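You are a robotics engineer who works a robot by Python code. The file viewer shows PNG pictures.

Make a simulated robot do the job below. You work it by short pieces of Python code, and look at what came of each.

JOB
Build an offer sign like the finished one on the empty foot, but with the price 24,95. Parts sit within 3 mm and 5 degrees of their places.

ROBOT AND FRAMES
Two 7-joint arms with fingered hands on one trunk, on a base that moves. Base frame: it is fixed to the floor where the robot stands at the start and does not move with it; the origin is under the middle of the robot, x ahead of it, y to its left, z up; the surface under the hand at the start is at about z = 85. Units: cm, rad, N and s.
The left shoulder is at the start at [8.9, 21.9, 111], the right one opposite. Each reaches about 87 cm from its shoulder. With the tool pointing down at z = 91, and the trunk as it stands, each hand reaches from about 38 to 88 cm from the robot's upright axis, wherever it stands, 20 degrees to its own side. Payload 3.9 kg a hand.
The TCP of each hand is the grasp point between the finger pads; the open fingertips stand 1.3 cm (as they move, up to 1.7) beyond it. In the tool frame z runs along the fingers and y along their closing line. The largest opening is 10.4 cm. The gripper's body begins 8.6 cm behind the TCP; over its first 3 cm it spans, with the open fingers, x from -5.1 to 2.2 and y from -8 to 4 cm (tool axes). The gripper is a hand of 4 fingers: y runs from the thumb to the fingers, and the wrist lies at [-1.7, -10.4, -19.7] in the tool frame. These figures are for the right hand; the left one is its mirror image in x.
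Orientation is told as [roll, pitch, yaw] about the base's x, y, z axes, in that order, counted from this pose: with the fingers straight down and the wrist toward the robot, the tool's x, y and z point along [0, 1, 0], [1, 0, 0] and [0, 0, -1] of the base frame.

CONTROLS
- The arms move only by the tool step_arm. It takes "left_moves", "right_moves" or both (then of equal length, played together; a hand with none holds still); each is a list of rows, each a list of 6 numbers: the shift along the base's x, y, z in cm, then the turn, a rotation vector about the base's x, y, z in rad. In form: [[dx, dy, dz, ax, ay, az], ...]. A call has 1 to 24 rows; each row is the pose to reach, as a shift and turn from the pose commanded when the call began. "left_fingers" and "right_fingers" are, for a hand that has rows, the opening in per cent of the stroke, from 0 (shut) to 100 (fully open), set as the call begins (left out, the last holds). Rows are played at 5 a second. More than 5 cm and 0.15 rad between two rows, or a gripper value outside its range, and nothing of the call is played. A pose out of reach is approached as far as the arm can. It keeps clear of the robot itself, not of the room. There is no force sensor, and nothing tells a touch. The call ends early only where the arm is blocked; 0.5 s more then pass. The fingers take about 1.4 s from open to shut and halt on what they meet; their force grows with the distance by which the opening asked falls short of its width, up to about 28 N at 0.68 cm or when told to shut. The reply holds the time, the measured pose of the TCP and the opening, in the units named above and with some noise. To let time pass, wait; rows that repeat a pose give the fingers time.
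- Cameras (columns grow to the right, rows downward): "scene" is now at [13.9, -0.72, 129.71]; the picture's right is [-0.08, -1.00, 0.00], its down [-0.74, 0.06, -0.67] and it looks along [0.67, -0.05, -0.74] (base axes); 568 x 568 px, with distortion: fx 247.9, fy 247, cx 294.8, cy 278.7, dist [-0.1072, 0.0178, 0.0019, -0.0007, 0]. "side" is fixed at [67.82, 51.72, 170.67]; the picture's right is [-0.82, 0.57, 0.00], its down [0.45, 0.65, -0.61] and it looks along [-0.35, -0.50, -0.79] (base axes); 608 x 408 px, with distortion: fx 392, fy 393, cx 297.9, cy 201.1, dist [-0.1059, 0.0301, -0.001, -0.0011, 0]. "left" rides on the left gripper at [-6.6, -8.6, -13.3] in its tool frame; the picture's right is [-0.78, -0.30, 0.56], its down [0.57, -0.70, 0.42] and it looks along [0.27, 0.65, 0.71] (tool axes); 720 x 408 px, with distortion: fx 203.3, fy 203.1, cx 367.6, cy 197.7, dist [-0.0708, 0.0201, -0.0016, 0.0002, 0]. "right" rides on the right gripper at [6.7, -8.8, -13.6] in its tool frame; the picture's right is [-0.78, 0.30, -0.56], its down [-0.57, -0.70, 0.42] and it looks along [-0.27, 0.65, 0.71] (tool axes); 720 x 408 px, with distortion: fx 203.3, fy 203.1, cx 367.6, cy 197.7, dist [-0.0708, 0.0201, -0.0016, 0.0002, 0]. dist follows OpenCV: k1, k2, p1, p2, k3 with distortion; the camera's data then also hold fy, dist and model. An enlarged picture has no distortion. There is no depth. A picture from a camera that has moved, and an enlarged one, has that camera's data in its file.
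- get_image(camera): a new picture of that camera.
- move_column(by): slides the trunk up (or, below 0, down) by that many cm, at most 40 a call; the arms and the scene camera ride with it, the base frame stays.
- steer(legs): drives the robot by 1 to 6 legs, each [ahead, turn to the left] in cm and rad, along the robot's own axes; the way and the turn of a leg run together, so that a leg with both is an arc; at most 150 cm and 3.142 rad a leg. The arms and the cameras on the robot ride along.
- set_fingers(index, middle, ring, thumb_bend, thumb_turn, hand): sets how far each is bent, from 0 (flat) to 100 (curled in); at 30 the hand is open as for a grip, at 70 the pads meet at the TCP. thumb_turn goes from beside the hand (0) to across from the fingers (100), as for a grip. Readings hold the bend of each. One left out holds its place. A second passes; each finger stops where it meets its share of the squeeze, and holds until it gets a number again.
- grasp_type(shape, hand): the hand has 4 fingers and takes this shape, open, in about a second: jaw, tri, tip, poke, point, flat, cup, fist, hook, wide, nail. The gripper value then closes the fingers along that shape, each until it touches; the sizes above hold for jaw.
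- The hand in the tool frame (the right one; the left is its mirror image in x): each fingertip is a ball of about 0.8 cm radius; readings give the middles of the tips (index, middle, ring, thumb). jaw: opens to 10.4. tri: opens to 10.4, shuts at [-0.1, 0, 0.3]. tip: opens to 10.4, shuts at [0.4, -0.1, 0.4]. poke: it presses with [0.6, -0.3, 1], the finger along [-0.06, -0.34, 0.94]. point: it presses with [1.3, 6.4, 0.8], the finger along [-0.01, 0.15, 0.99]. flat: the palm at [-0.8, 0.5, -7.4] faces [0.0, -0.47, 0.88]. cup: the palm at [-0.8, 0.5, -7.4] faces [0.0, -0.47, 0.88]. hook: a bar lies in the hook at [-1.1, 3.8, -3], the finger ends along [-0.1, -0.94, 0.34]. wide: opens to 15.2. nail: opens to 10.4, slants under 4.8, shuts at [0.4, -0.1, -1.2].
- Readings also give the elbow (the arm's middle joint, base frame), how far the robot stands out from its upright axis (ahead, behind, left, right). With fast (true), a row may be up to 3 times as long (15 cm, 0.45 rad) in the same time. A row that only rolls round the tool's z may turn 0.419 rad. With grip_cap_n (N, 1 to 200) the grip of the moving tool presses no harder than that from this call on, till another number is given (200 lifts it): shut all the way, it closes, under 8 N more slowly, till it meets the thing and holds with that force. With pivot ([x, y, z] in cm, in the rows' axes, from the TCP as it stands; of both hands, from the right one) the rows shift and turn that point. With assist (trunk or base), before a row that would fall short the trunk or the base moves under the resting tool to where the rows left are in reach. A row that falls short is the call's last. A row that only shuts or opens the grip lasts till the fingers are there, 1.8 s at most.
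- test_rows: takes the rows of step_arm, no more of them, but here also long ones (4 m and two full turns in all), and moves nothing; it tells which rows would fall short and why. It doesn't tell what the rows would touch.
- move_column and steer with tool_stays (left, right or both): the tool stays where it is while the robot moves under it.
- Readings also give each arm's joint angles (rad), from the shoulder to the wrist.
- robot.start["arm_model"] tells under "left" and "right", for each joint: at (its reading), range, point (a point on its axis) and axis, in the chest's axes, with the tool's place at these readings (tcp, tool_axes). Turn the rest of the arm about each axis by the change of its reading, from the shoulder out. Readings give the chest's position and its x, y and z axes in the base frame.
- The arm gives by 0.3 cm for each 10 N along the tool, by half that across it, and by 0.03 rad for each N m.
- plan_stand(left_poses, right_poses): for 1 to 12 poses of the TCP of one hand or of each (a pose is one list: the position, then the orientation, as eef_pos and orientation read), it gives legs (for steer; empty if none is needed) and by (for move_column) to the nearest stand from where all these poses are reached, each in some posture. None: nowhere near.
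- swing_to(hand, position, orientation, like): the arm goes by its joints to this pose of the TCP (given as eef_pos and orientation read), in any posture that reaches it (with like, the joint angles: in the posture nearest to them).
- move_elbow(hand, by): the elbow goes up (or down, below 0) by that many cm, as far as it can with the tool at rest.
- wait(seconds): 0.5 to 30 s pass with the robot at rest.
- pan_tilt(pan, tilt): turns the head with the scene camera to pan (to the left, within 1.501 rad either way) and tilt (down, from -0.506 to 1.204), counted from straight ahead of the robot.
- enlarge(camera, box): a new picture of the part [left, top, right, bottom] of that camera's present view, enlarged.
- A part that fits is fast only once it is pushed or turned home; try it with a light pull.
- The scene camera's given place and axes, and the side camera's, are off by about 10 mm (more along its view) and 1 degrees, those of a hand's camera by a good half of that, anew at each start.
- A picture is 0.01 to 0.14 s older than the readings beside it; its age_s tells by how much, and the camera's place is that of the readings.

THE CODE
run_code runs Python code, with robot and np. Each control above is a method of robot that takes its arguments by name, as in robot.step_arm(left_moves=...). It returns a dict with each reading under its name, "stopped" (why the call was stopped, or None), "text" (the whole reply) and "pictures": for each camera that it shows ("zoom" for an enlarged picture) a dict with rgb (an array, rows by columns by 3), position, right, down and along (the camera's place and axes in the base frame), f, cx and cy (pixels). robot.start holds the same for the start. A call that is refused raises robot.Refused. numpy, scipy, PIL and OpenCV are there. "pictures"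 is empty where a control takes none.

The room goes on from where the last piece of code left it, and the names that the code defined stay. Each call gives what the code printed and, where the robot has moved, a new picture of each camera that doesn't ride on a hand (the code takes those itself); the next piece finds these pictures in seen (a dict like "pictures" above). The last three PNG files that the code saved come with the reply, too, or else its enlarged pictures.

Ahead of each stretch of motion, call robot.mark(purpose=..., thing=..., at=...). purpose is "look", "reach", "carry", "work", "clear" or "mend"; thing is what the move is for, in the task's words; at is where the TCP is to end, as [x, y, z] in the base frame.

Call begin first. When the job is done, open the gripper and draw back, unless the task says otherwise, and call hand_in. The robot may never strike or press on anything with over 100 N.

Request:
begin()

```text
The code runs in /workdir/runs/start0.
time_s: 0.0
left_eef_pos: [59.01, 21.32, 118.05]
left_orientation: [-0.001, 0.0, 0.001]
left_finger_gap: 10.35
left_shape: jaw
left_bend: [30.0, 30.0, 30.0, 30.0, 98.0]
left_fingertips: [[-1.18, 5.86, 0.26], [1.03, 5.99, 0.37], [3.42, 6.06, -0.05], [-0.05, -5.98, 0.11]]
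left_joint angles: [1.213, 0.871, -0.29, 1.812, 1.007, -2.011, 0.738]
left_elbow: [33.24, 37.67, 109.67]
right_eef_pos: [52.11, -28.94, 112.29]
right_orientation: [0.003, -0.001, -0.001]
right_finger_gap: 10.35
right_shape: jaw
right_bend: [30.0, 30.0, 30.0, 30.0, 98.0]
right_fingertips: [[1.19, 5.81, 0.29], [-1.08, 5.96, 0.35], [-3.48, 5.9, -0.03], [0.01, -6.02, 0.08]]
right_joint angles: [1.014, 1.714, -0.457, 2.169, 1.58, -1.422, 0.833]
right_elbow: [15.18, -49.24, 118.77]
trunk travel left (down, up): [-55.0, 39.0]
robot x, y, heading: [0.03, 0.07, -0.003]
stands out: [66.8, 23.5, 45.9, 56.6]
chest position: [0.1, -0.06, 109.81]
chest axes: [[1.0, 0.0, -0.0002], [0.0, 1.0, 0.0], [0.0002, 0.0, 1.0]]
head pan, tilt: [-0.079, 0.836]
at 0 s; pictures: scene, side
```

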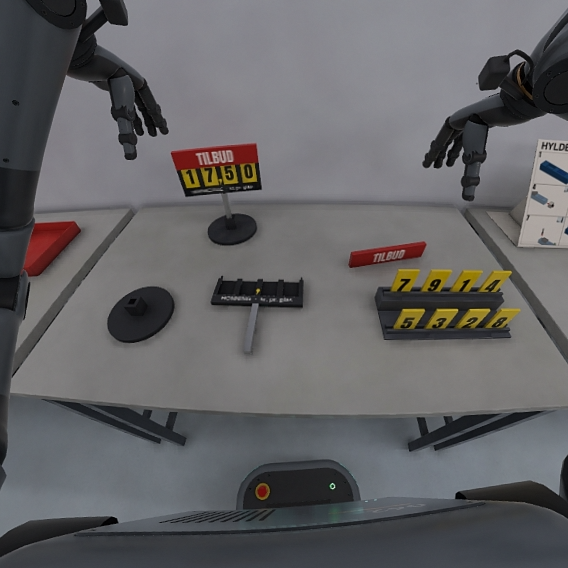

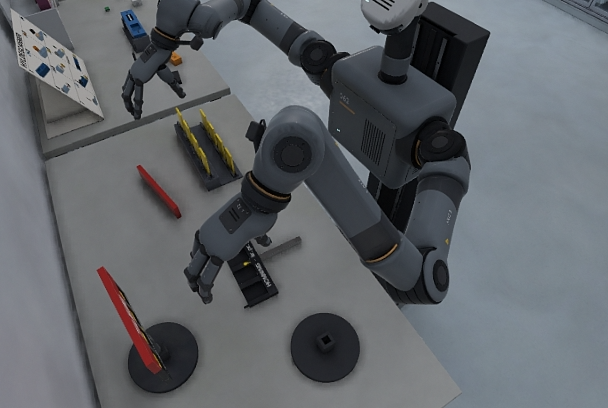

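```python
import json, os
from PIL import Image
print(robot.start.keys())
print({k:(v if k!='rgb' else v.shape) for k,v in robot.start['pictures']['scene'].items()})
print(robot.start['arm_model'])
Z={}
def zoom(cam,box,name):
    r=robot.enlarge(camera=cam,box=box)
    p=r['pictures']['zoom']; Z[name]=p
    Image.fromarray(p['rgb']).save(name+'.png')
    print(name,{k:(v if k!='rgb' else v.shape) for k,v in p.items()})
    return p
zoom('scene',[155,135,275,255],'s_sign')
zoom('scene',[200,255,320,375],'s_frame')
zoom('scene',[340,220,530,360],'s_rack')
```

```text
dict_keys(['stopped', 'text', 'time_s', 'left_eef_pos', 'left_orientation', 'left_finger_gap', 'left_shape', 'left_bend', 'left_fingertips', 'left_joint angles', 'left_elbow', 'right_eef_pos', 'right_orientation', 'right_finger_gap', 'right_shape', 'right_bend', 'right_fingertips', 'right_joint angles', 'right_elbow', 'trunk travel left (down, up)', 'robot x, y, heading', 'stands out', 'chest position', 'chest axes', 'head pan, tilt', 'pictures', 'arm_model'])
{'position': array([ 13.9 ,  -0.72, 129.71]), 'right': array([-0.0781, -0.9969,  0.    ]), 'down': array([-0.7393,  0.0579, -0.6708]), 'along': array([ 0.6688, -0.0524, -0.7416]), 'f': 247.9, 'cx': 294.8, 'cy': 278.7, 'fy': 247.0, 'dist': array([-0.1072,  0.0178,  0.0019, -0.0007,  0.    ]), 'model': 'radial', 'age_s': 0.036, 'rgb': (568, 568, 3)}
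{'left': {'at': [1.21283, 0.87179, -0.2899, 1.81113, 1.00688, -2.0101, 0.73845], 'range': [[-1.15192, 2.96706], [-0.40143, 2.56563], [-2.56563, 2.56563], [0.03491, 2.51327], [-2.86234, 2.86234], [-2.00713, 2.00713], [-3.00197, 3.00197]], 'point': [[6.98, 15.36, 0.01], [8.9, 21.92, 1.28], [15.74, 27.15, 0.23], [33.11, 37.95, -0.04], [38.78, 32.72, 8.23], [48.55, 23.16, 27.93], [51.86, 23.17, 23.53]], 'axis': [[0.0001, -0.9554, -0.2955], [0.3502, -0.2767, 0.8948], [-0.7877, -0.604, 0.1215], [0.3856, -0.6371, -0.6675], [-0.2792, 0.6089, -0.7425], [-0.5372, -0.7399, -0.4049], [-0.6017, -0.0003, 0.7988]], 'slides': [False, False, False, False, False, False, False], 'tcp': [59.0, 21.49, 8.27], 'tool_axes': [[-0.0007, 1.0, -0.0001], [1.0, 0.0007, -0.0002], [-0.0002, -0.0001, -1.0]]}, 'right': {'at': [1.01473, 1.71339, -0.45675, 2.1691, 1.579, -1.42227, 0.8327], 'range': [[-1.15192, 2.96706], [-0.40143, 2.56563], [-2.56563, 2.56563], [0.03491, 2.51327], [-2.86234, 2.86234], [-2.00713, 2.00713], [-3.00197, 3.00197]], 'point': [[6.98, -15.35, 0.01], [8.72, -22.01, 0.94], [9.88, -30.41, 2.78], [15.09, -49.34, 8.55], [23.62, -43.39, 12.98], [41.66, -30.63, 22.29], [44.97, -30.63, 17.89]], 'axis': [[-0.0001, -0.9553, 0.2956], [-0.5277, -0.251, -0.8115], [0.1331, -0.968, 0.2129], [-0.5202, 0.1146, 0.8463], [0.6221, 0.7297, 0.2836], [0.5894, -0.675, 0.4439], [0.6017, 0.0002, -0.7987]], 'slides': [False, False, False, False, False, False, False], 'tcp': [52.11, -28.94, 2.63], 'tool_axes': [[0.0021, 1.0, 0.0019], [1.0, -0.0021, -0.0001], [-0.0001, 0.0019, -1.0]]}}
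s_sign {'position': array([ 13.9 ,  -0.72, 129.71]), 'right': array([-0.0781, -0.9969,  0.    ]), 'down': array([-0.7393,  0.0579, -0.6708]), 'along': array([ 0.6688, -0.0524, -0.7416]), 'f': 1065.4, 'cx': 650.1, 'cy': 670.5, 'age_s': 0.036, 'rgb': (568, 568, 3)}
s_frame {'position': array([ 13.9 ,  -0.72, 129.71]), 'right': array([-0.0781, -0.9969,  0.    ]), 'down': array([-0.7393,  0.0579, -0.6708]), 'along': array([ 0.6688, -0.0524, -0.7416]), 'f': 1137.3, 'cx': 449.0, 'cy': 111.2, 'age_s': 0.036, 'rgb': (568, 568, 3)}
s_rack {'position': array([ 13.9 ,  -0.72, 129.71]), 'right': array([-0.0781, -0.9969,  0.    ]), 'down': array([-0.7393,  0.0579, -0.6708]), 'along': array([ 0.6688, -0.0524, -0.7416]), 'f': 644.8, 'cx': -118.0, 'cy': 252.5, 'age_s': 0.036, 'rgb': (568, 568, 3)}
at 0 s; pictures: s_sign.png, s_frame.png, s_rack.png
```

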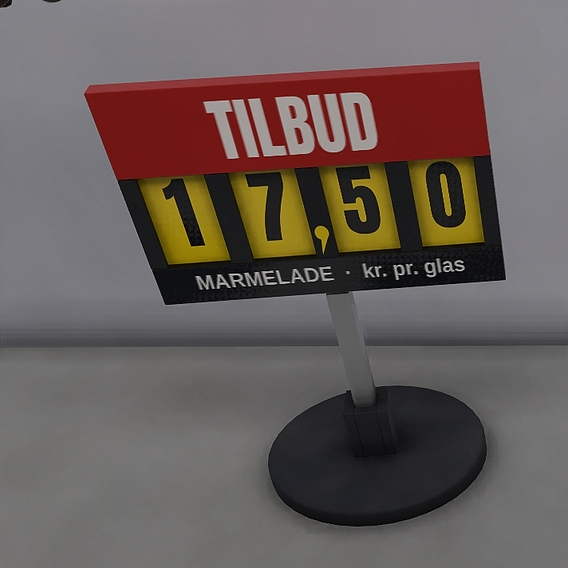

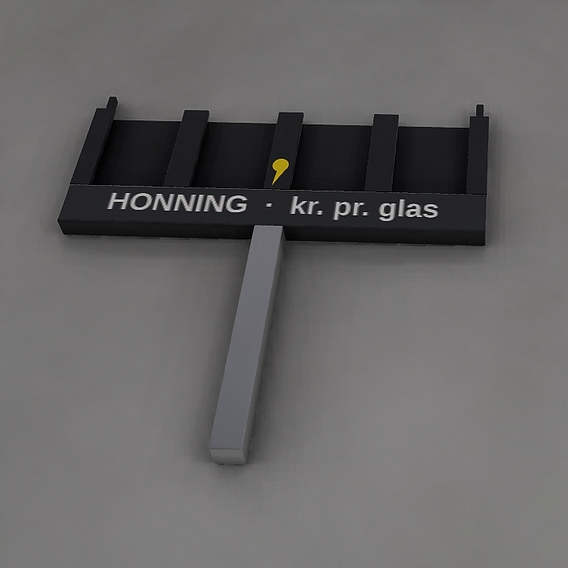

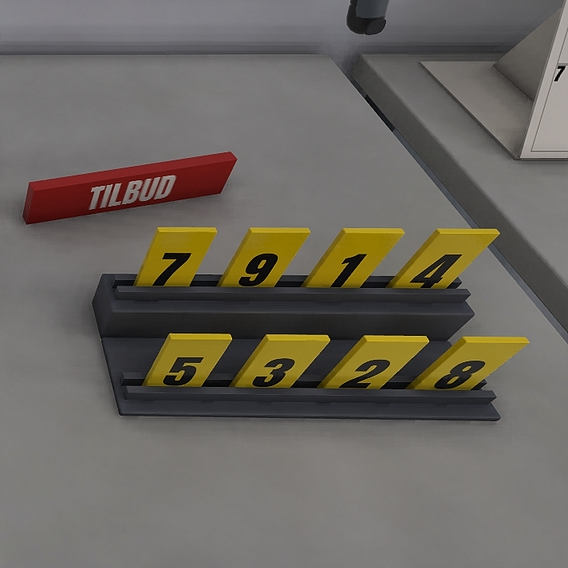

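```python
zoom('side',[80,250,220,400],'d_sign')
zoom('side',[210,210,370,390],'d_frame')
zoom('side',[120,90,260,230],'d_rack')
```

```text
d_sign {'position': array([ 67.82,  51.72, 170.67]), 'right': array([-0.8191,  0.5736,  0.    ]), 'down': array([ 0.4529,  0.6467, -0.6138]), 'along': array([-0.3521, -0.5027, -0.7895]), 'f': 996.8, 'cx': 696.1, 'cy': -124.9, 'age_s': 0.112, 'rgb': (410, 608, 3)}
d_frame {'position': array([ 67.82,  51.72, 170.67]), 'right': array([-0.8191,  0.5736,  0.    ]), 'down': array([ 0.4529,  0.6467, -0.6138]), 'along': array([-0.3521, -0.5027, -0.7895]), 'f': 866.1, 'cx': 321.7, 'cy': -19.6, 'age_s': 0.112, 'rgb': (410, 608, 3)}
d_rack {'position': array([ 67.82,  51.72, 170.67]), 'right': array([-0.8191,  0.5736,  0.    ]), 'down': array([ 0.4529,  0.6467, -0.6138]), 'along': array([-0.3521, -0.5027, -0.7895]), 'f': 1120.6, 'cx': 619.5, 'cy': 325.2, 'age_s': 0.112, 'rgb': (410, 608, 3)}
at 0 s; pictures: d_sign.png, d_frame.png, d_rack.png
```

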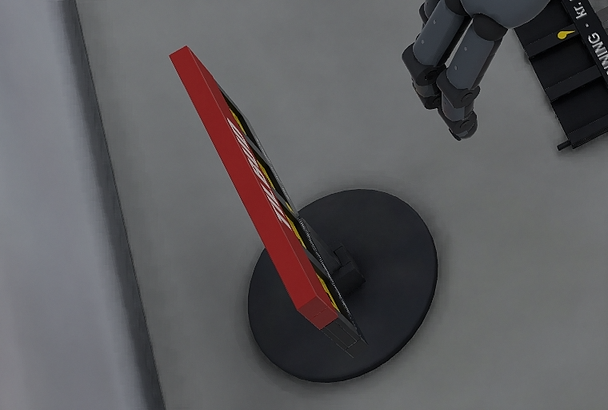

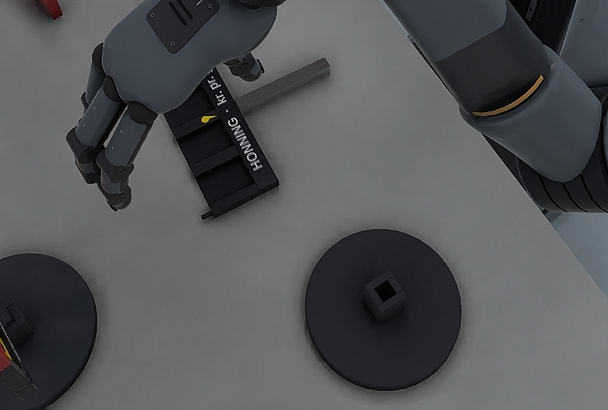

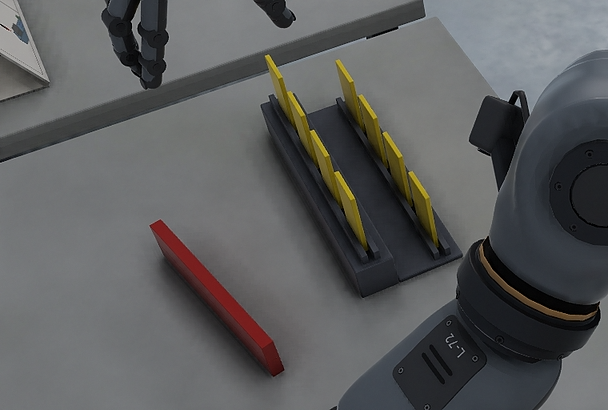

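```python
zoom('scene',[95,270,185,360],'s_foot')
def shot(cam,name):
    r=robot.get_image(camera=cam)
    p=r['pictures'][cam]; Z[name]=p
    Image.fromarray(p['rgb']).save(name+'.png')
    print(name,{k:(v if k!='rgb' else v.shape) for k,v in p.items()})
    return p
shot('left','l0'); shot('right','r0')
```

```text
s_foot {'position': array([ 13.9 ,  -0.72, 129.71]), 'right': array([-0.0781, -0.9969,  0.    ]), 'down': array([-0.7393,  0.0579, -0.6708]), 'along': array([ 0.6688, -0.0524, -0.7416]), 'f': 1346.0, 'cx': 1176.4, 'cy': 71.1, 'age_s': 0.036, 'rgb': (568, 568, 3)}
l0 {'position': array([ 50.46,  14.88, 131.35]), 'right': array([-0.2955, -0.7762, -0.557 ]), 'down': array([-0.7013,  0.5721, -0.4252]), 'along': array([ 0.6487,  0.265 , -0.7134]), 'f': 203.3, 'cx': 367.6, 'cy': 197.7, 'fy': 203.1, 'dist': array([-0.0708,  0.0201, -0.0016,  0.0002,  0.    ]), 'model': 'radial', 'age_s': 0.047, 'rgb': (408, 720, 3)}
r0 {'position': array([ 43.36, -22.1 , 125.96]), 'right': array([ 0.2939, -0.777 ,  0.5566]), 'down': array([-0.7021, -0.5706, -0.4259]), 'along': array([ 0.6485, -0.2657, -0.7133]), 'f': 203.3, 'cx': 367.6, 'cy': 197.7, 'fy': 203.1, 'dist': array([-0.0708,  0.0201, -0.0016,  0.0002,  0.    ]), 'model': 'radial', 'age_s': 0.034, 'rgb': (408, 720, 3)}
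at 0 s; pictures: s_foot.png, l0.png, r0.png
```

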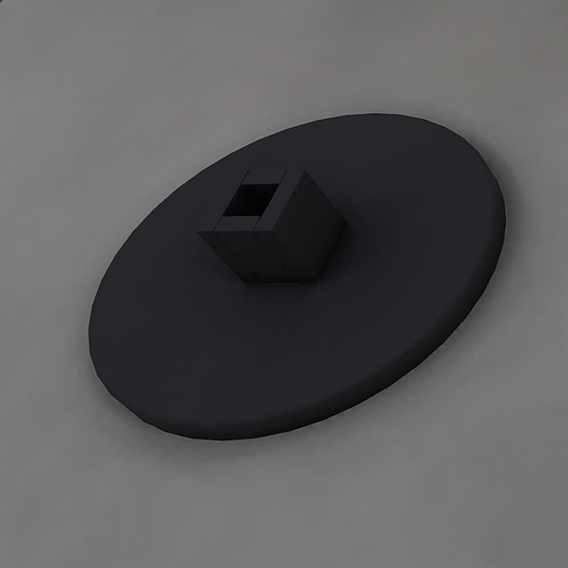

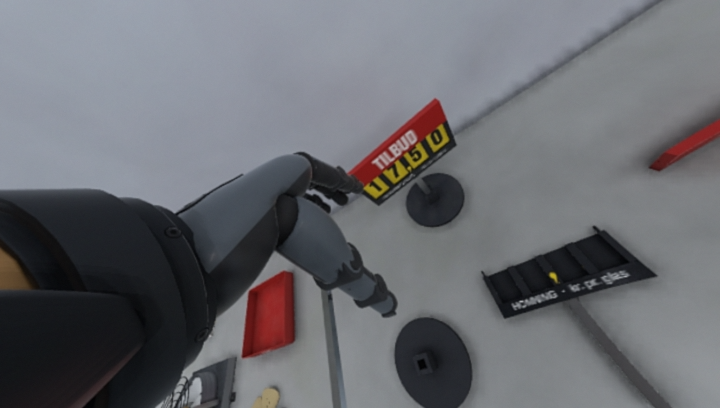

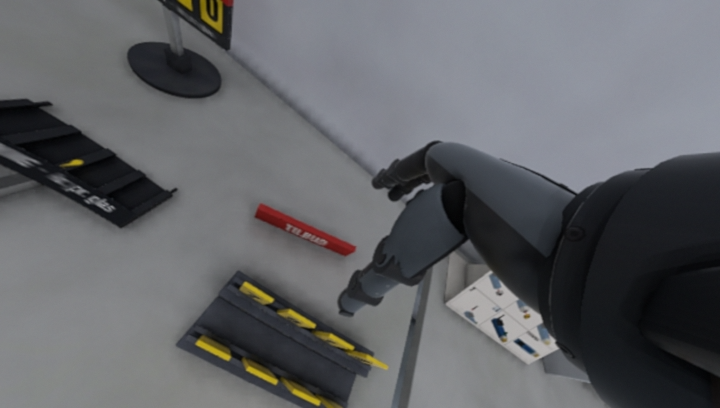

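```python
zoom('scene',[205,265,265,325],'s_frameL')
zoom('scene',[255,265,315,325],'s_frameR')
zoom('left',[470,210,670,330],'l_frame')
```

```text
s_frameL {'position': array([ 13.9 ,  -0.72, 129.71]), 'right': array([-0.0781, -0.9969,  0.    ]), 'down': array([-0.7393,  0.0579, -0.6708]), 'along': array([ 0.6688, -0.0524, -0.7416]), 'f': 2291.1, 'cx': 843.6, 'cy': 130.9, 'age_s': 0.036, 'rgb': (568, 568, 3)}
s_frameR {'position': array([ 13.9 ,  -0.72, 129.71]), 'right': array([-0.0781, -0.9969,  0.    ]), 'down': array([-0.7393,  0.0579, -0.6708]), 'along': array([ 0.6688, -0.0524, -0.7416]), 'f': 2325.1, 'cx': 376.2, 'cy': 129.5, 'age_s': 0.036, 'rgb': (568, 568, 3)}
l_frame {'position': array([ 50.46,  14.88, 131.35]), 'right': array([-0.2955, -0.7762, -0.557 ]), 'down': array([-0.7013,  0.5721, -0.4252]), 'along': array([ 0.6487,  0.265 , -0.7134]), 'f': 646.3, 'cx': -312.7, 'cy': -40.0, 'age_s': 0.047, 'rgb': (411, 720, 3)}
at 0 s; pictures: s_frameL.png, s_frameR.png, l_frame.png
```

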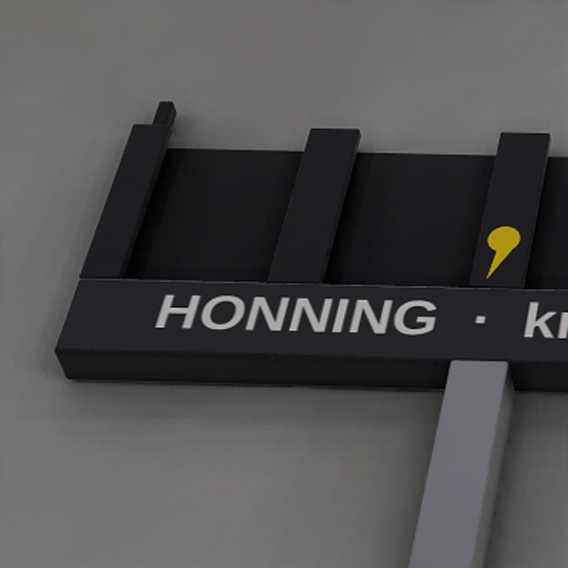

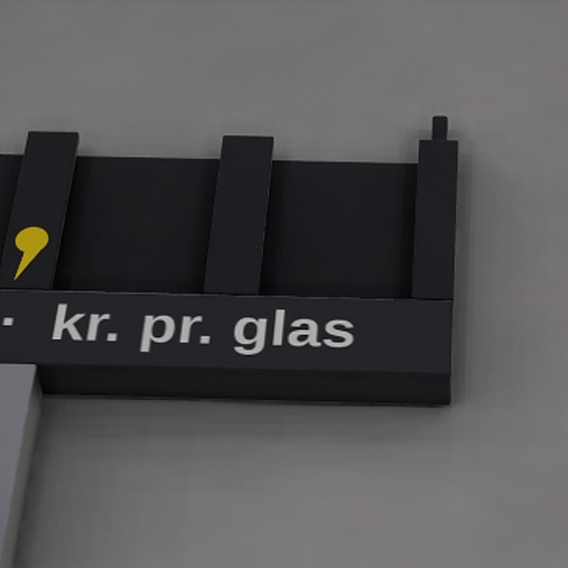

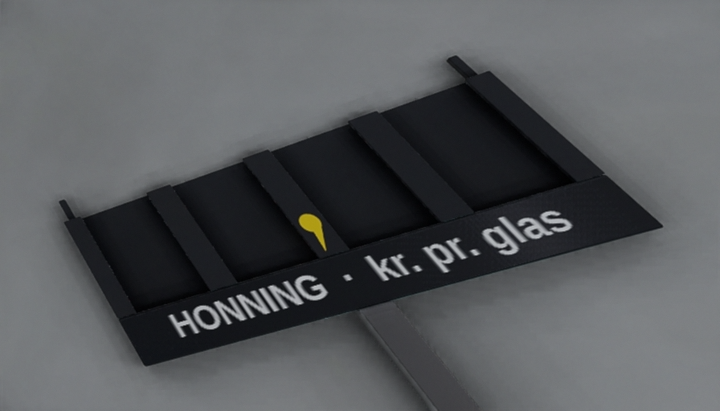

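```python
zoom('left',[335,90,495,235],'l_sign')
zoom('right',[0,90,200,240],'r_frame')
zoom('right',[240,190,370,270],'r_head')
```

```text
l_sign {'position': array([ 50.46,  14.88, 131.35]), 'right': array([-0.2955, -0.7762, -0.557 ]), 'down': array([-0.7013,  0.5721, -0.4252]), 'along': array([ 0.6487,  0.265 , -0.7134]), 'f': 555.7, 'cx': 224.2, 'cy': 306.0, 'age_s': 0.047, 'rgb': (411, 720, 3)}
r_frame {'position': array([ 43.36, -22.1 , 125.96]), 'right': array([ 0.2939, -0.777 ,  0.5566]), 'down': array([-0.7021, -0.5706, -0.4259]), 'along': array([ 0.6485, -0.2657, -0.7133]), 'f': 525.1, 'cx': 1066.0, 'cy': 292.8, 'age_s': 0.034, 'rgb': (411, 720, 3)}
r_head {'position': array([ 43.36, -22.1 , 125.96]), 'right': array([ 0.2939, -0.777 ,  0.5566]), 'down': array([-0.7021, -0.5706, -0.4259]), 'along': array([ 0.6485, -0.2657, -0.7133]), 'f': 1007.4, 'cx': 681.7, 'cy': 38.7, 'age_s': 0.034, 'rgb': (411, 720, 3)}
at 0 s; pictures: l_sign.png, r_frame.png, r_head.png
```

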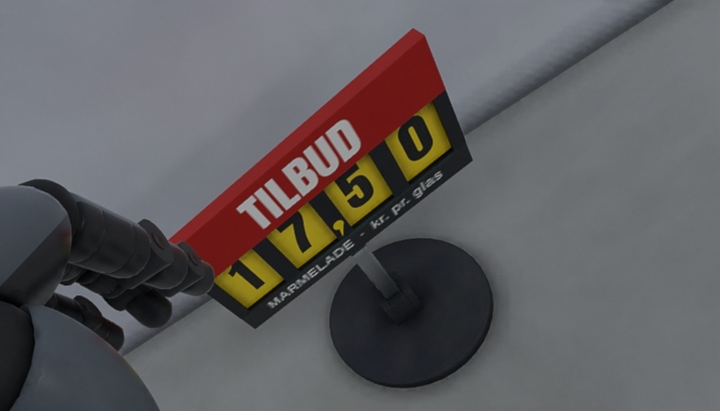

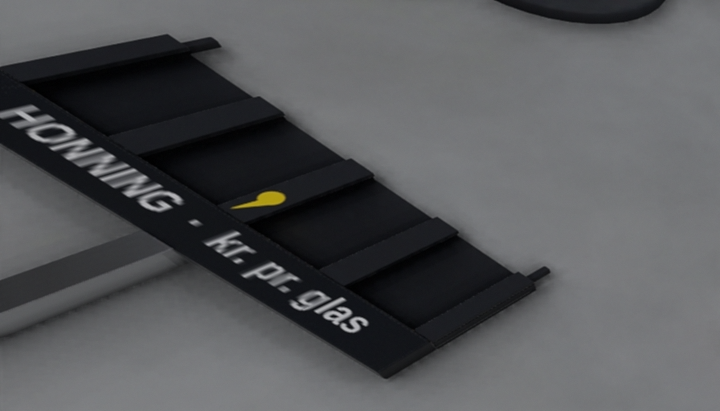

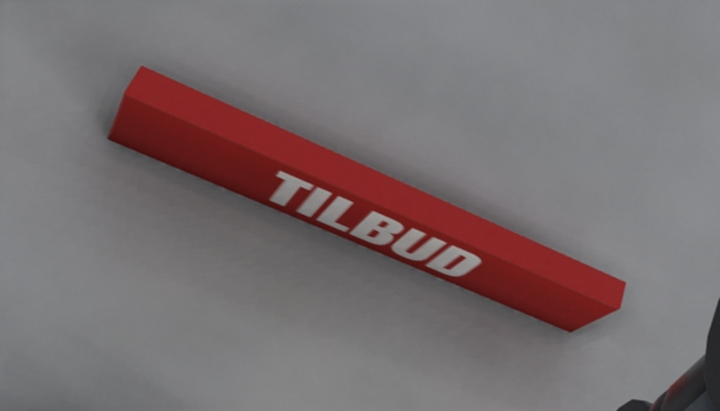

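```python
import cv2
from scipy.spatial.transform import Rotation as Rot
from scipy.optimize import least_squares
def zq(cam,box,name):
    r=robot.enlarge(camera=cam,box=box)
    p=r['pictures']['zoom']; p['cam']=cam; Z[name]=p
    return p
def bright(im,g=0.5,gain=1.0):
    return np.clip(((im/255.)**g)*255*gain,0,255).astype(np.uint8)
def show(name,out=None,g=0.5,crop=None,s=1.0,pts=None,gain=1.0,lines=None,tick=50):
    im=bright(Z[name]['rgb'],g,gain)
    x0=y0=0
    if crop is not None:
        x0,y0,x1,y1=crop; im=im[y0:y1,x0:x1]
    im=np.ascontiguousarray(cv2.resize(im,None,fx=s,fy=s,interpolation=cv2.INTER_CUBIC))
    def T(u,v): return (int(round(((u-x0+0.5)*s-0.5)*16)),int(round(((v-y0+0.5)*s-0.5)*16)))
    if pts is not None:
        for u,v in pts: cv2.circle(im,T(u,v),40,(0,255,0),1,cv2.LINE_AA,4)
    if lines is not None:
        for a,b in lines: cv2.line(im,T(*a),T(*b),(0,255,255),1,cv2.LINE_AA,4)
    if crop is not None or s!=1:
        H,W=im.shape[:2]
        for u in range((x0//tick+1)*tick,int(x0+W/s),tick):
            x=int((u-x0+.5)*s); cv2.line(im,(x,0),(x,8),(255,255,0),1); cv2.putText(im,str(u),(x+2,18),0,0.38,(255,255,0),1)
        for v in range((y0//tick+1)*tick,int(y0+H/s),tick):
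            y=int((v-y0+.5)*s); cv2.line(im,(0,y),(8,y),(255,255,0),1); cv2.putText(im,str(v),(10,y+4),0,0.38,(255,255,0),1)
    Image.fromarray(im).save((out or name)+'.png')
zq('side',[290,315,358,372],'d_sock'); show('d_sock',g=0.45)
zq('side',[225,245,305,315],'d_frameL'); show('d_frameL',g=0.45)
zq('left',[385,325,465,400],'l_sock'); show('l_sock',g=0.45)
```

```text
at 0 s; pictures: d_sock.png, d_frameL.png, l_sock.png
```

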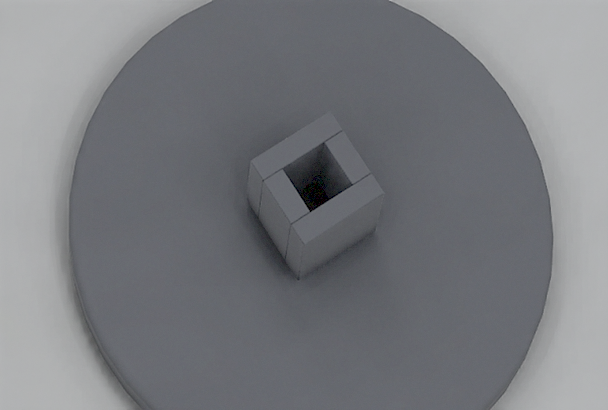

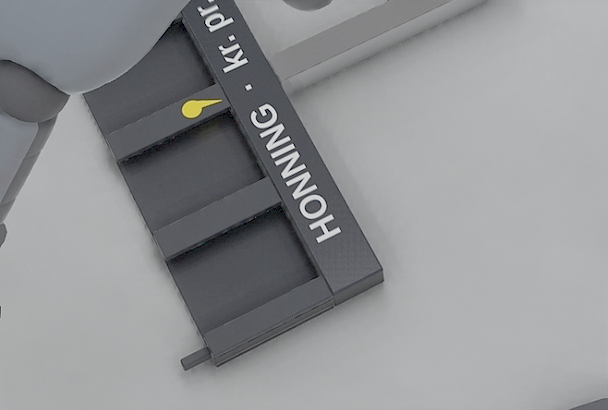

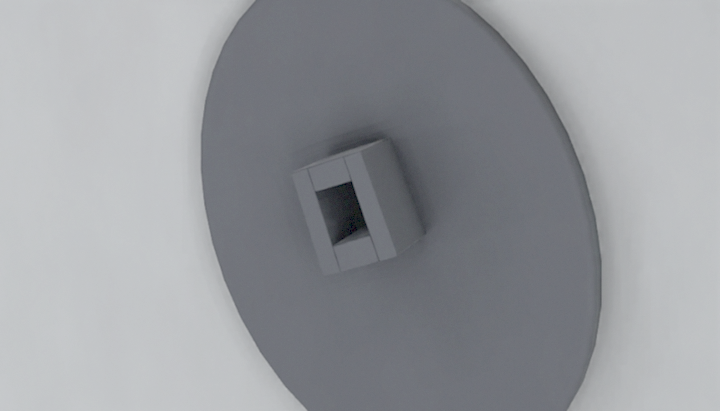

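```python
zq('scene',[385,255,465,335],'s_digL'); show('s_digL',g=0.7,s=1.5)
zq('scene',[450,258,530,338],'s_digR'); show('s_digR',g=0.7,s=1.5)
zq('scene',[343,212,433,302],'s_head'); show('s_head',g=0.7,s=1.5)
```

```text
at 0 s; pictures: s_digL.png, s_digR.png, s_head.png
```

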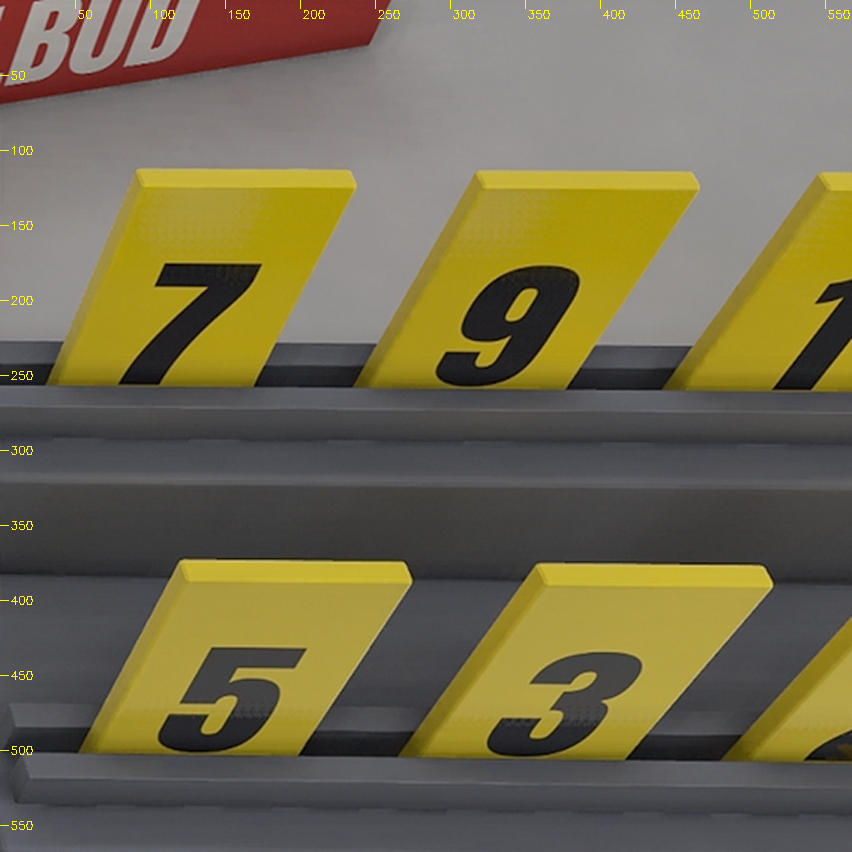

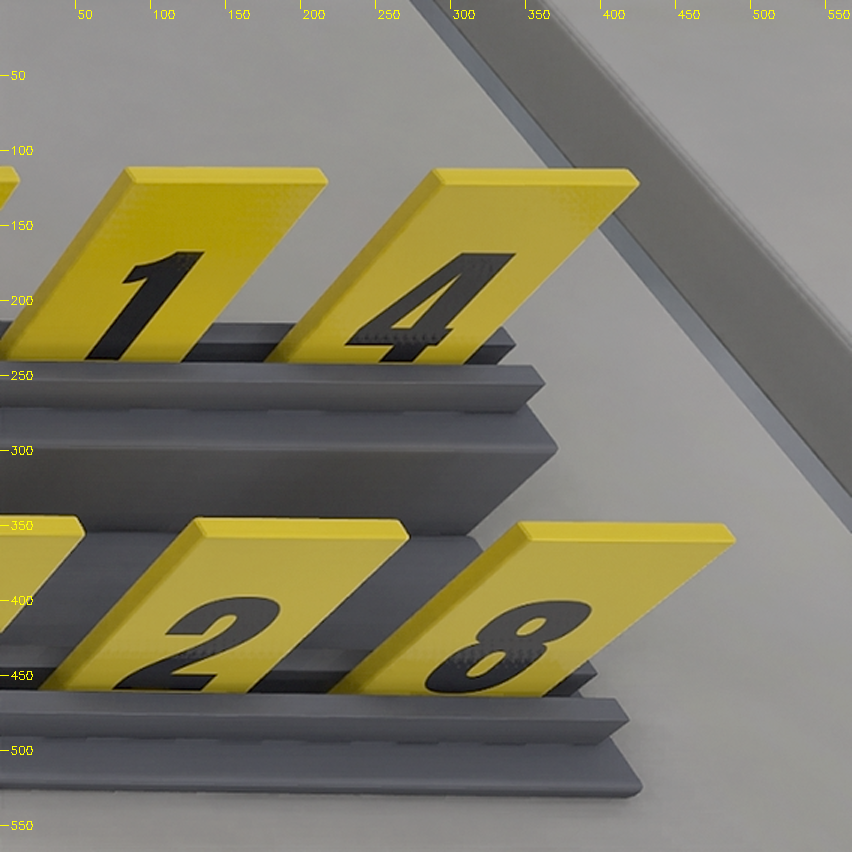

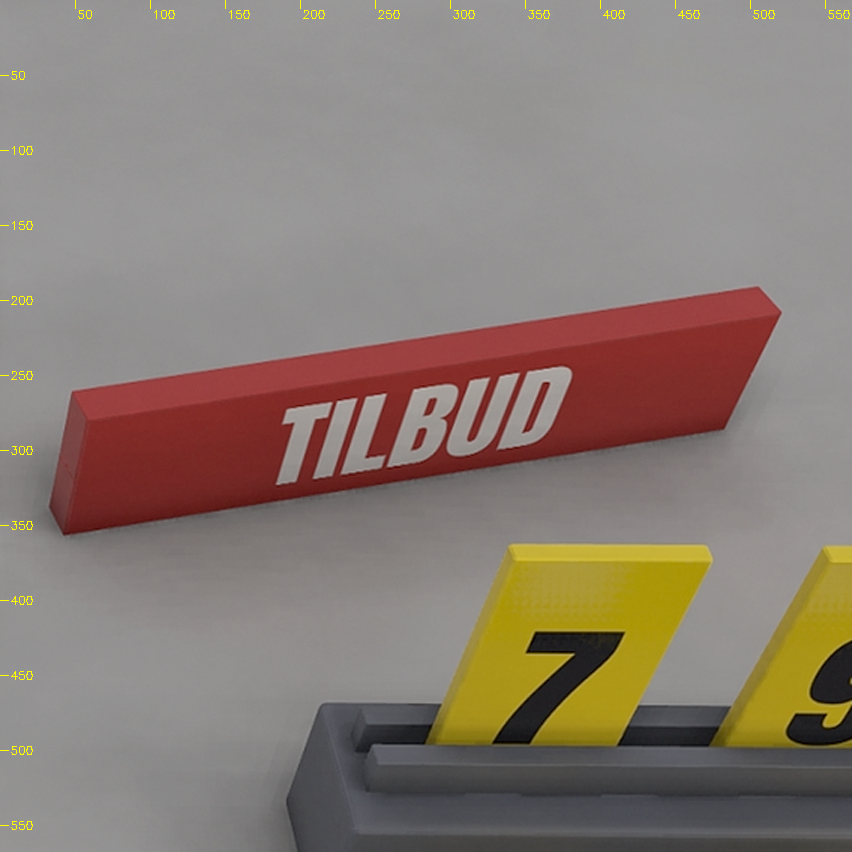

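```python
zq('side',[160,100,260,195],'d_dig'); show('d_dig',g=0.6,s=1.8)
zq('side',[120,158,200,224],'d_head'); show('d_head',g=0.6,s=1.5)
zq('right',[170,265,400,408],'r_dig'); show('r_dig',g=0.6,s=1.6)
```

```text
at 0 s; pictures: d_dig.png, d_head.png, r_dig.png
```

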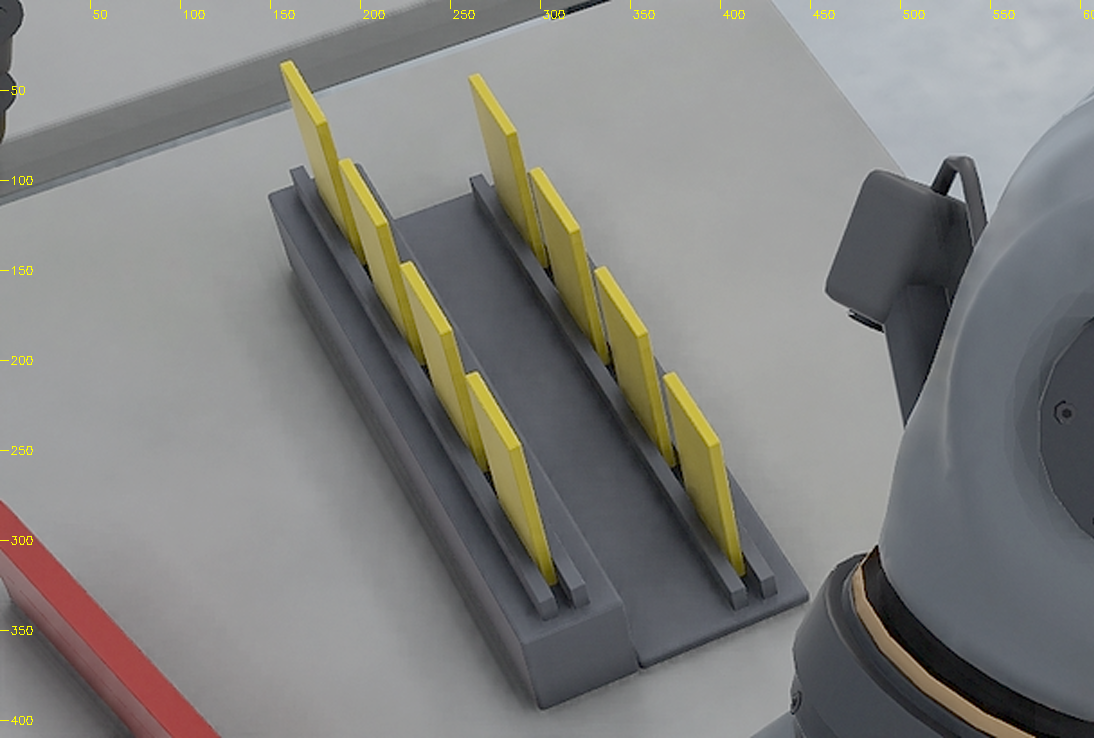

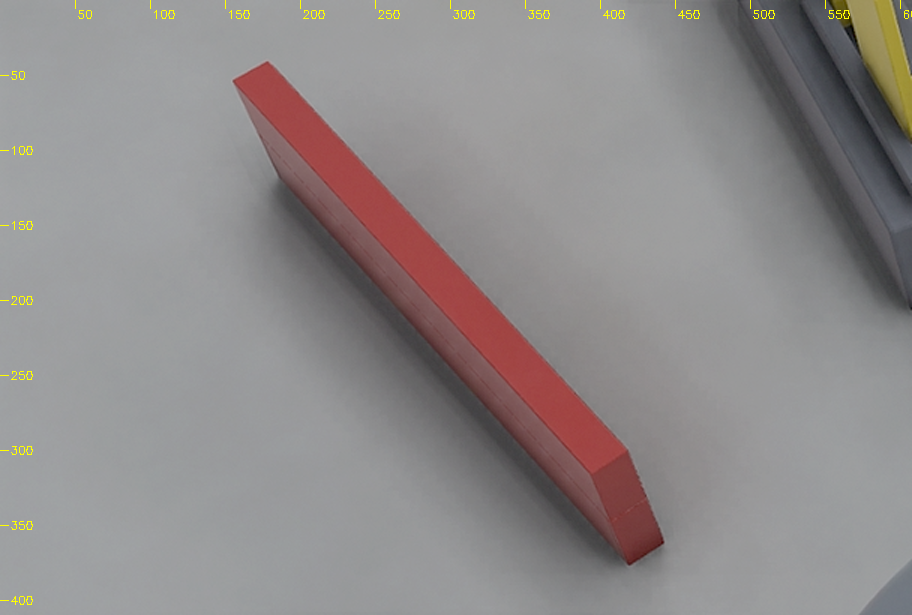

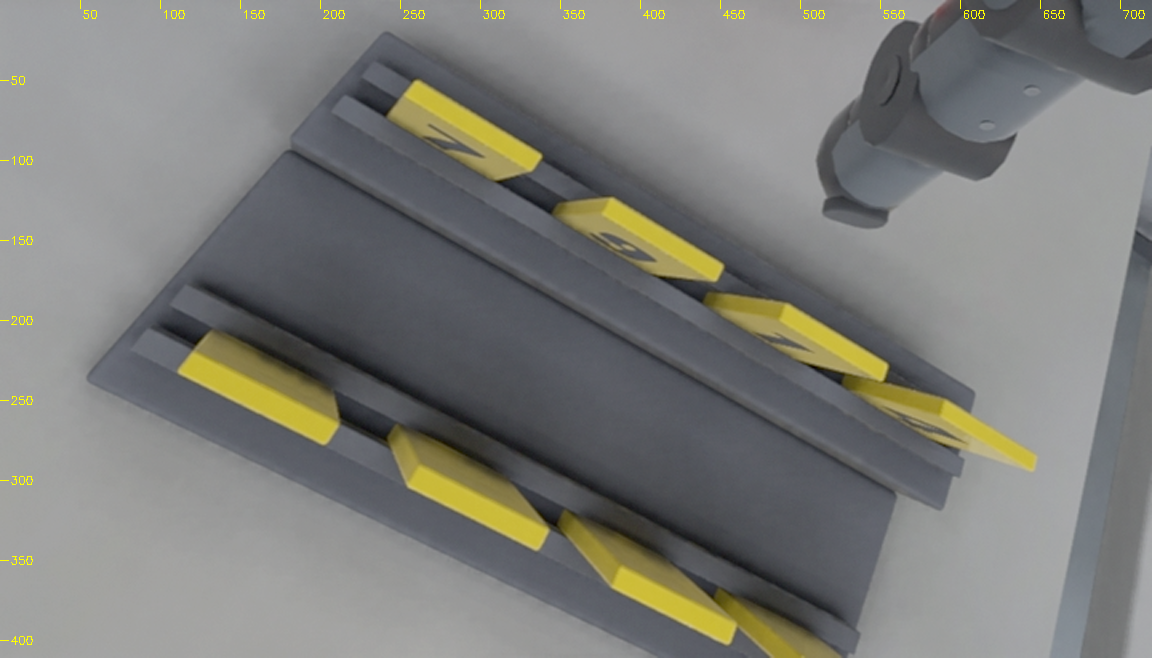

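```python
for n,p in Z.items():
    if 'cam' not in p: p['cam']={'s':'scene','d':'side','l':'left','r':'right'}[n[0]]
OBS=[]
def add(name,s,d,sig=1.2,off=(0,0)):
    for k,(u,v) in d.items():
        OBS.append((name,k,(u+.5)/s-.5+off[0],(v+.5)/s-.5+off[1],sig))
add('s_head',1.5,dict(HtBL=(73,391),HtFL=(88,420),HtBR=(758,287),HtFR=(781,313),HbFL=(65,535),HbBL=(49,507),HbFR=(724,429)))
add('d_head',1.5,dict(HtBR=(233,81),HtFR=(268,62),HtFL=(627,449),HtBL=(593,475),HbBL=(630,565),HbFL=(664,544),HbBR=(280,180)))
add('r_head',1,dict(HtBL=(141,66),HtFL=(125,94),HbFL=(108,138),HtBR=(626,283),HtFR=(620,307),HbFR=(571,332)))
add('s_frameL',1,dict(FfBL=(55,348),FbBL=(68,379),FfTL=(133,124),D1L=(311,128),D1R=(360,129),D2L=(501,132),D2R=(550,134),comma=(487,279)))
add('s_frameR',1,dict(FfBR=(451,373),FfTR=(458,141),D4L=(420,140),D3L=(223,135),D3R=(273,137),D2L=(29,131),D2R=(79,133),comma=(15,280)))
add('l_frame',1,dict(FfBL=(145,366),FfBR=(663,226),FfTL=(64,222),FfTR=(490,71),comma=(326,251),D1L=(147,190),D1R=(168,185),D2L=(243,158),D2R=(269,150),D3L=(348,121),D3R=(378,111),D4L=(465,80)))
add('r_frame',1,dict(FfBR=(386,378),FfTR=(535,288),FfTL=(168,35),comma=(230,209),D1L=(258,96),D1R=(284,115),D2L=(349,158),D2R=(374,176),D3L=(437,216),D3R=(459,232)))
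add('d_frameL',1,dict(FfBL=(383,268),FbBL=(383,281),comma=(223,100),FfTL=(214,355),D1L=(165,260),D1R=(152,234),D2L=(118,161),D2R=(106,136)))
add('s_foot',1,dict(SoFL=(196,233),SoFR=(272,230),SoBR=(304,170),SiFL=(222,216),SiFR=(262,215),SiBR=(280,183),SiBL=(241,184)))
add('d_sock',1,dict(SoFR=(331,112),SoFL=(384,193),SoBL=(304,244),SoBR=(251,161),SiFR=(324,141),SiFL=(353,184),SiBL=(311,211),SiBR=(283,169)))
add('l_sock',1,dict(SoBL=(292,173),SoBR=(361,151),SoFR=(397,256),SoFL=(324,275),SiBL=(315,191),SiBR=(352,181),SiFR=(369,234),SiFL=(332,245)))
add('s_sign',1,dict(GtFL=(84,94),GtBL=(89,85),GtBR=(478,62),GtFR=(479,69),GbL=(164,304),GbR=(507,279),GmR=(491,155)))
add('d_sign',1,dict(GtBR=(169,55),GtFR=(186,46),GtFL=(324,291),GtBL=(298,310),GbL=(367,343)))
add('l_sign',1,dict(GtBR=(413,28),GtFR=(425,36),GbR=(473,159),GbL=(254,328),GmR=(446,90)))
add('s_digL',1.5,dict(n7L=(138,178),n7R=(353,178),n9L=(479,180),n9R=(696,181),n5L=(181,571),n5R=(409,572),n3L=(539,574),n3R=(769,576)),2)
add('s_digR',1.5,dict(n1L=(129,175),n1R=(324,175),n4L=(438,176),n4R=(634,177),n2L=(199,527),n2R=(404,528),n8L=(525,531),n8R=(730,532)),2)
add('d_dig',1.8,dict(n4R=(286,62),n4L=(321,124),n1R=(345,160),n1L=(382,224),n9R=(406,263),n9L=(446,331),n7R=(473,374),n7L=(515,447),n8R=(474,76),n8L=(511,134),n2R=(535,170),n2L=(574,231),n3R=(601,269),n3L=(642,335),n5R=(670,375),n5L=(714,443)),2)
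add('r_dig',1.6,dict(n7L=(413,87),n7R=(537,163),n9L=(608,205),n9R=(720,273),n1L=(783,311),n1R=(885,373),n4L=(942,406),n4R=(1035,463),n5L=(184,364),n5R=(332,437),n3L=(414,478),n3R=(545,542),n2L=(616,578),n2R=(734,635)),2)
CAMS=['scene','side','left','right']
CE={c:np.zeros(6) for c in CAMS}
def campose(p,ce=None):
    e=(ce or CE)[p['cam']]
    R=np.array([p['right'],p['down'],p['along']]).T
    U,_,Vt=np.linalg.svd(R); R=U@Vt
    return np.array(p['position'])+R@e[:3], R@Rot.from_rotvec(e[3:]).as_matrix()
def proj(p,X,ce=None):
    if isinstance(p,str): p=Z[p]
    o,R=campose(p,ce); q=(np.atleast_2d(X)-o)@R
    x,y=q[:,0]/q[:,2],q[:,1]/q[:,2]
    if 'dist' in p:
        k1,k2,p1,p2,k3=p['dist']; r2=x*x+y*y; f=1+k1*r2+k2*r2*r2+k3*r2**3
        x,y=x*f+2*p1*x*y+p2*(r2+2*x*x), y*f+p1*(r2+2*y*y)+2*p2*x*y
    uv=np.stack([p['f']*x+p['cx'],p.get('fy',p['f'])*y+p['cy']],1)
    return uv[0] if np.ndim(X)==1 else uv
def ray(p,u,v,ce=None):
    if isinstance(p,str): p=Z[p]
    o,R=campose(p,ce)
    if 'dist' in p:
        K=np.array([[p['f'],0,p['cx']],[0,p['fy'],p['cy']],[0,0,1]])
        x,y=cv2.undistortPoints(np.array([[[u,v]]],float),K,np.array(p['dist']))[0,0]
    else: x,y=(u-p['cx'])/p['f'],(v-p['cy'])/p['f']
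    d=R@np.array([x,y,1.]); return o,d/np.linalg.norm(d)
def onplane(p,u,v,z=None,n=None,P=None):
    o,d=ray(p,u,v)
    if z is not None: n=np.array([0,0,1.]); P=np.array([0,0,z])
    return o+d*((P-o)@n)/(d@n)
def tri(obs):
    A=np.zeros((3,3)); b=np.zeros(3)
    for n,u,v in obs:
        o,d=ray(n,u,v); M=np.eye(3)-np.outer(d,d); A+=M; b+=M@o
    return np.linalg.solve(A,b)
from collections import defaultdict
def BA(extra=None,verbose=True):
    global CE,PT
    by=defaultdict(list)
    for n,k,u,v,s in OBS: by[k].append((n,u,v))
    keys=[k for k in by if len({tuple(np.round(Z[n]['position'])) for n,_,_ in by[k]})>1]
    X0=np.array([tri(by[k]) for k in keys]); idx={k:i for i,k in enumerate(keys)}
    grp=defaultdict(list)
    for n,k,u,v,s in OBS:
        if k in idx: grp[n].append((idx[k],u,v,s))
    grp={n:np.array(g) for n,g in grp.items()}
    sg={'scene':[.6,.6,1.,.012,.012,.012],'side':[.6,.6,1.,.012,.012,.012],'left':[.35,.35,.5,.007,.007,.007],'right':[.35,.35,.5,.007,.007,.007]}
    def res(x):
        ce={c:x[6*i:6*i+6] for i,c in enumerate(CAMS)}; X=x[24:].reshape(-1,3); r=[]
        for n,g in grp.items():
            r.append(((proj(Z[n],X[g[:,0].astype(int)],ce)-g[:,1:3])/g[:,3:4]).ravel())
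        for c in CAMS: r.append(ce[c]/sg[c])
        if extra: r.append(extra({k:X[i] for k,i in idx.items()},ce))
        return np.concatenate(r)
    s=least_squares(res,np.r_[np.concatenate([CE[c] for c in CAMS]),X0.ravel()],loss='soft_l1',f_scale=2,x_scale='jac')
    CE={c:s.x[6*i:6*i+6] for i,c in enumerate(CAMS)}; PT={k:s.x[24:].reshape(-1,3)[i] for k,i in idx.items()}
    cov=np.linalg.inv(s.jac.T@s.jac); sd=np.sqrt(np.diag(cov))
    if verbose:
        for i,c in enumerate(CAMS): print(c,np.round(CE[c],4),np.round(sd[6*i:6*i+6],4))
        for n,g in grp.items():
            e=proj(Z[n],np.array([PT[keys[int(i)]] for i in g[:,0]]))-g[:,1:3]
            print(n,'rms %.2f'%np.sqrt((e**2).mean()),[(keys[int(i)],np.round(x,1).tolist()) for i,x in zip(g[:,0],e) if np.abs(x).max()>3])
def level(P,ce):
    r=[]
    for ks in (['HtBL','HtFL','HtBR','HtFR'],['FfBL','FfBR','FfTL','FfTR','D1L','D1R','D2L','D2R','D3L','D3R','D4L','comma'],['HbFL','HbBL','HbFR','FbBL'],['GtFL','GtBL','GtBR','GtFR'],['n7L','n7R','n9L','n9R','n1L','n1R','n4L','n4R'],['n5L','n5R','n3L','n3R','n2L','n2R','n8L','n8R']):
        z=np.array([P[k][2] for k in ks]); r+=list((z-z.mean())/0.04)
    return np.array(r)
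np.set_printoptions(suppress=True,precision=3,linewidth=160)
BA(level)
for k,v in PT.items(): print(k,np.round(v,2))
```

```text
scene [-0.037 -0.297  1.014  0.014 -0.025 -0.001] [0.283 0.333 0.377 0.004 0.003 0.003]
side [-0.078  0.8   -0.393  0.    -0.005  0.003] [0.379 0.421 0.663 0.003 0.004 0.004]
left [ 0.046 -0.16  -0.992 -0.001 -0.002 -0.002] [0.268 0.262 0.367 0.005 0.003 0.004]
right [-0.195  0.154  0.001  0.001 -0.004  0.014] [0.285 0.287 0.373 0.004 0.003 0.004]
s_head rms 0.52 []
d_head rms 0.41 []
r_head rms 0.38 []
s_frameL rms 0.50 []
s_frameR rms 0.51 []
l_frame rms 0.85 []
r_frame rms 1.72 [('FfBR', [-2.5, -4.0]), ('FfTR', [-0.7, -4.5])]
d_frameL rms 0.62 []
s_foot rms 0.54 []
d_sock rms 0.35 []
l_sock rms 0.48 []
s_sign rms 0.79 []
d_sign rms 0.92 []
l_sign rms 0.55 []
s_digL rms 0.46 []
s_digR rms 0.30 []
d_dig rms 0.63 []
r_dig rms 0.57 []
HtBL [ 60.51 -16.78  88.6 ]
HtFL [ 59.31 -16.99  88.61]
HtBR [ 63.39 -37.53  88.61]
HtFR [ 62.22 -37.67  88.61]
HbFL [ 59.39 -16.98  84.06]
HbBL [ 60.55 -16.82  84.07]
HbFR [ 62.27 -37.73  84.07]
FfBL [49.92 17.07 85.21]
FbBL [49.9  17.06 84.04]
FfTL [57.41 16.29 85.16]
D1L [56.91 11.59 85.16]
D1R [56.79 10.29 85.13]
D2L [56.33  6.55 85.18]
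D2R [56.18  5.24 85.15]
comma [51.29  6.68 85.24]
FfBR [47.73 -3.75 85.15]
FfTR [55.13 -4.54 85.15]
D4L [55.24 -3.54 85.16]
D3L [55.8   1.52 85.17]
D3R [55.64  0.21 85.17]
SoFL [47.15 35.05 88.52]
SoFR [46.97 32.17 88.57]
SoBR [49.87 31.99 88.61]
SiFL [47.8  34.31 88.63]
SiFR [47.72 32.79 88.65]
SiBR [49.23 32.72 88.61]
SiBL [49.32 34.22 88.63]
SoBL [50.05 34.86 88.58]
GtFL [ 77.12  25.83 109.18]
GtBL [ 78.73  26.01 109.17]
GtBR [ 79.84   5.12 109.18]
GtFR [ 78.65   5.05 109.17]
GbL [77.6  25.82 97.24]
GbR [78.97  4.95 97.  ]
GmR [ 78.71   5.01 104.61]
n7L [ 47.07 -22.41  95.26]
n7R [ 46.69 -26.59  95.27]
n9L [ 46.48 -29.07  95.27]
n9R [ 46.09 -33.26  95.27]
n5L [ 39.97 -21.73  91.83]
n5R [ 39.6  -25.96  91.83]
n3L [ 39.4  -28.4   91.83]
n3R [ 39.02 -32.62  91.83]
n1L [ 45.88 -35.72  95.27]
n1R [ 45.51 -39.92  95.27]
n4L [ 45.32 -42.39  95.27]
n4R [ 44.93 -46.59  95.27]
n2L [ 38.81 -35.06  91.84]
n2R [ 38.46 -39.27  91.84]
n8L [ 38.24 -41.74  91.83]
n8R [ 37.89 -45.92  91.83]
at 0 s; pictures: none, as the robot has not moved
```

```python
R0=np.array([[0,1,0],[1,0,0],[0,0,-1.]]).T
def toolR(o): return Rot.from_euler('xyz',o).as_matrix()@R0
def oriOf(R): return Rot.from_matrix(R@R0.T).as_euler('xyz')
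def tips(st,h):
    return np.array(st[h+'_eef_pos'])+np.array(st[h+'_fingertips'])@toolR(st[h+'_orientation']).T
st=robot.start
def showtips(name,st,h,s=1.0,g=0.55):
    p=Z[name]; im=np.ascontiguousarray(bright(p['rgb'],g)); o,R=campose(p)
    for X in tips(st,h):
        uv=proj(p,X); r=0.8*p['f']/((X-o)@R[:,2])
        cv2.circle(im,(int(uv[0]*16),int(uv[1]*16)),int(r*16),(0,255,0),1,cv2.LINE_AA,4)
    Image.fromarray(cv2.resize(im,None,fx=s,fy=s,interpolation=cv2.INTER_CUBIC)).save(name+'.png')
zq('scene',[105,95,180,170],'s_lt'); showtips('s_lt',st,'left')
zq('side',[175,225,295,310],'d_lt'); showtips('d_lt',st,'left')
zq('left',[290,160,420,330],'l_lt'); showtips('l_lt',st,'left')
```

```text
at 0 s; pictures: s_lt.png, d_lt.png, l_lt.png
```

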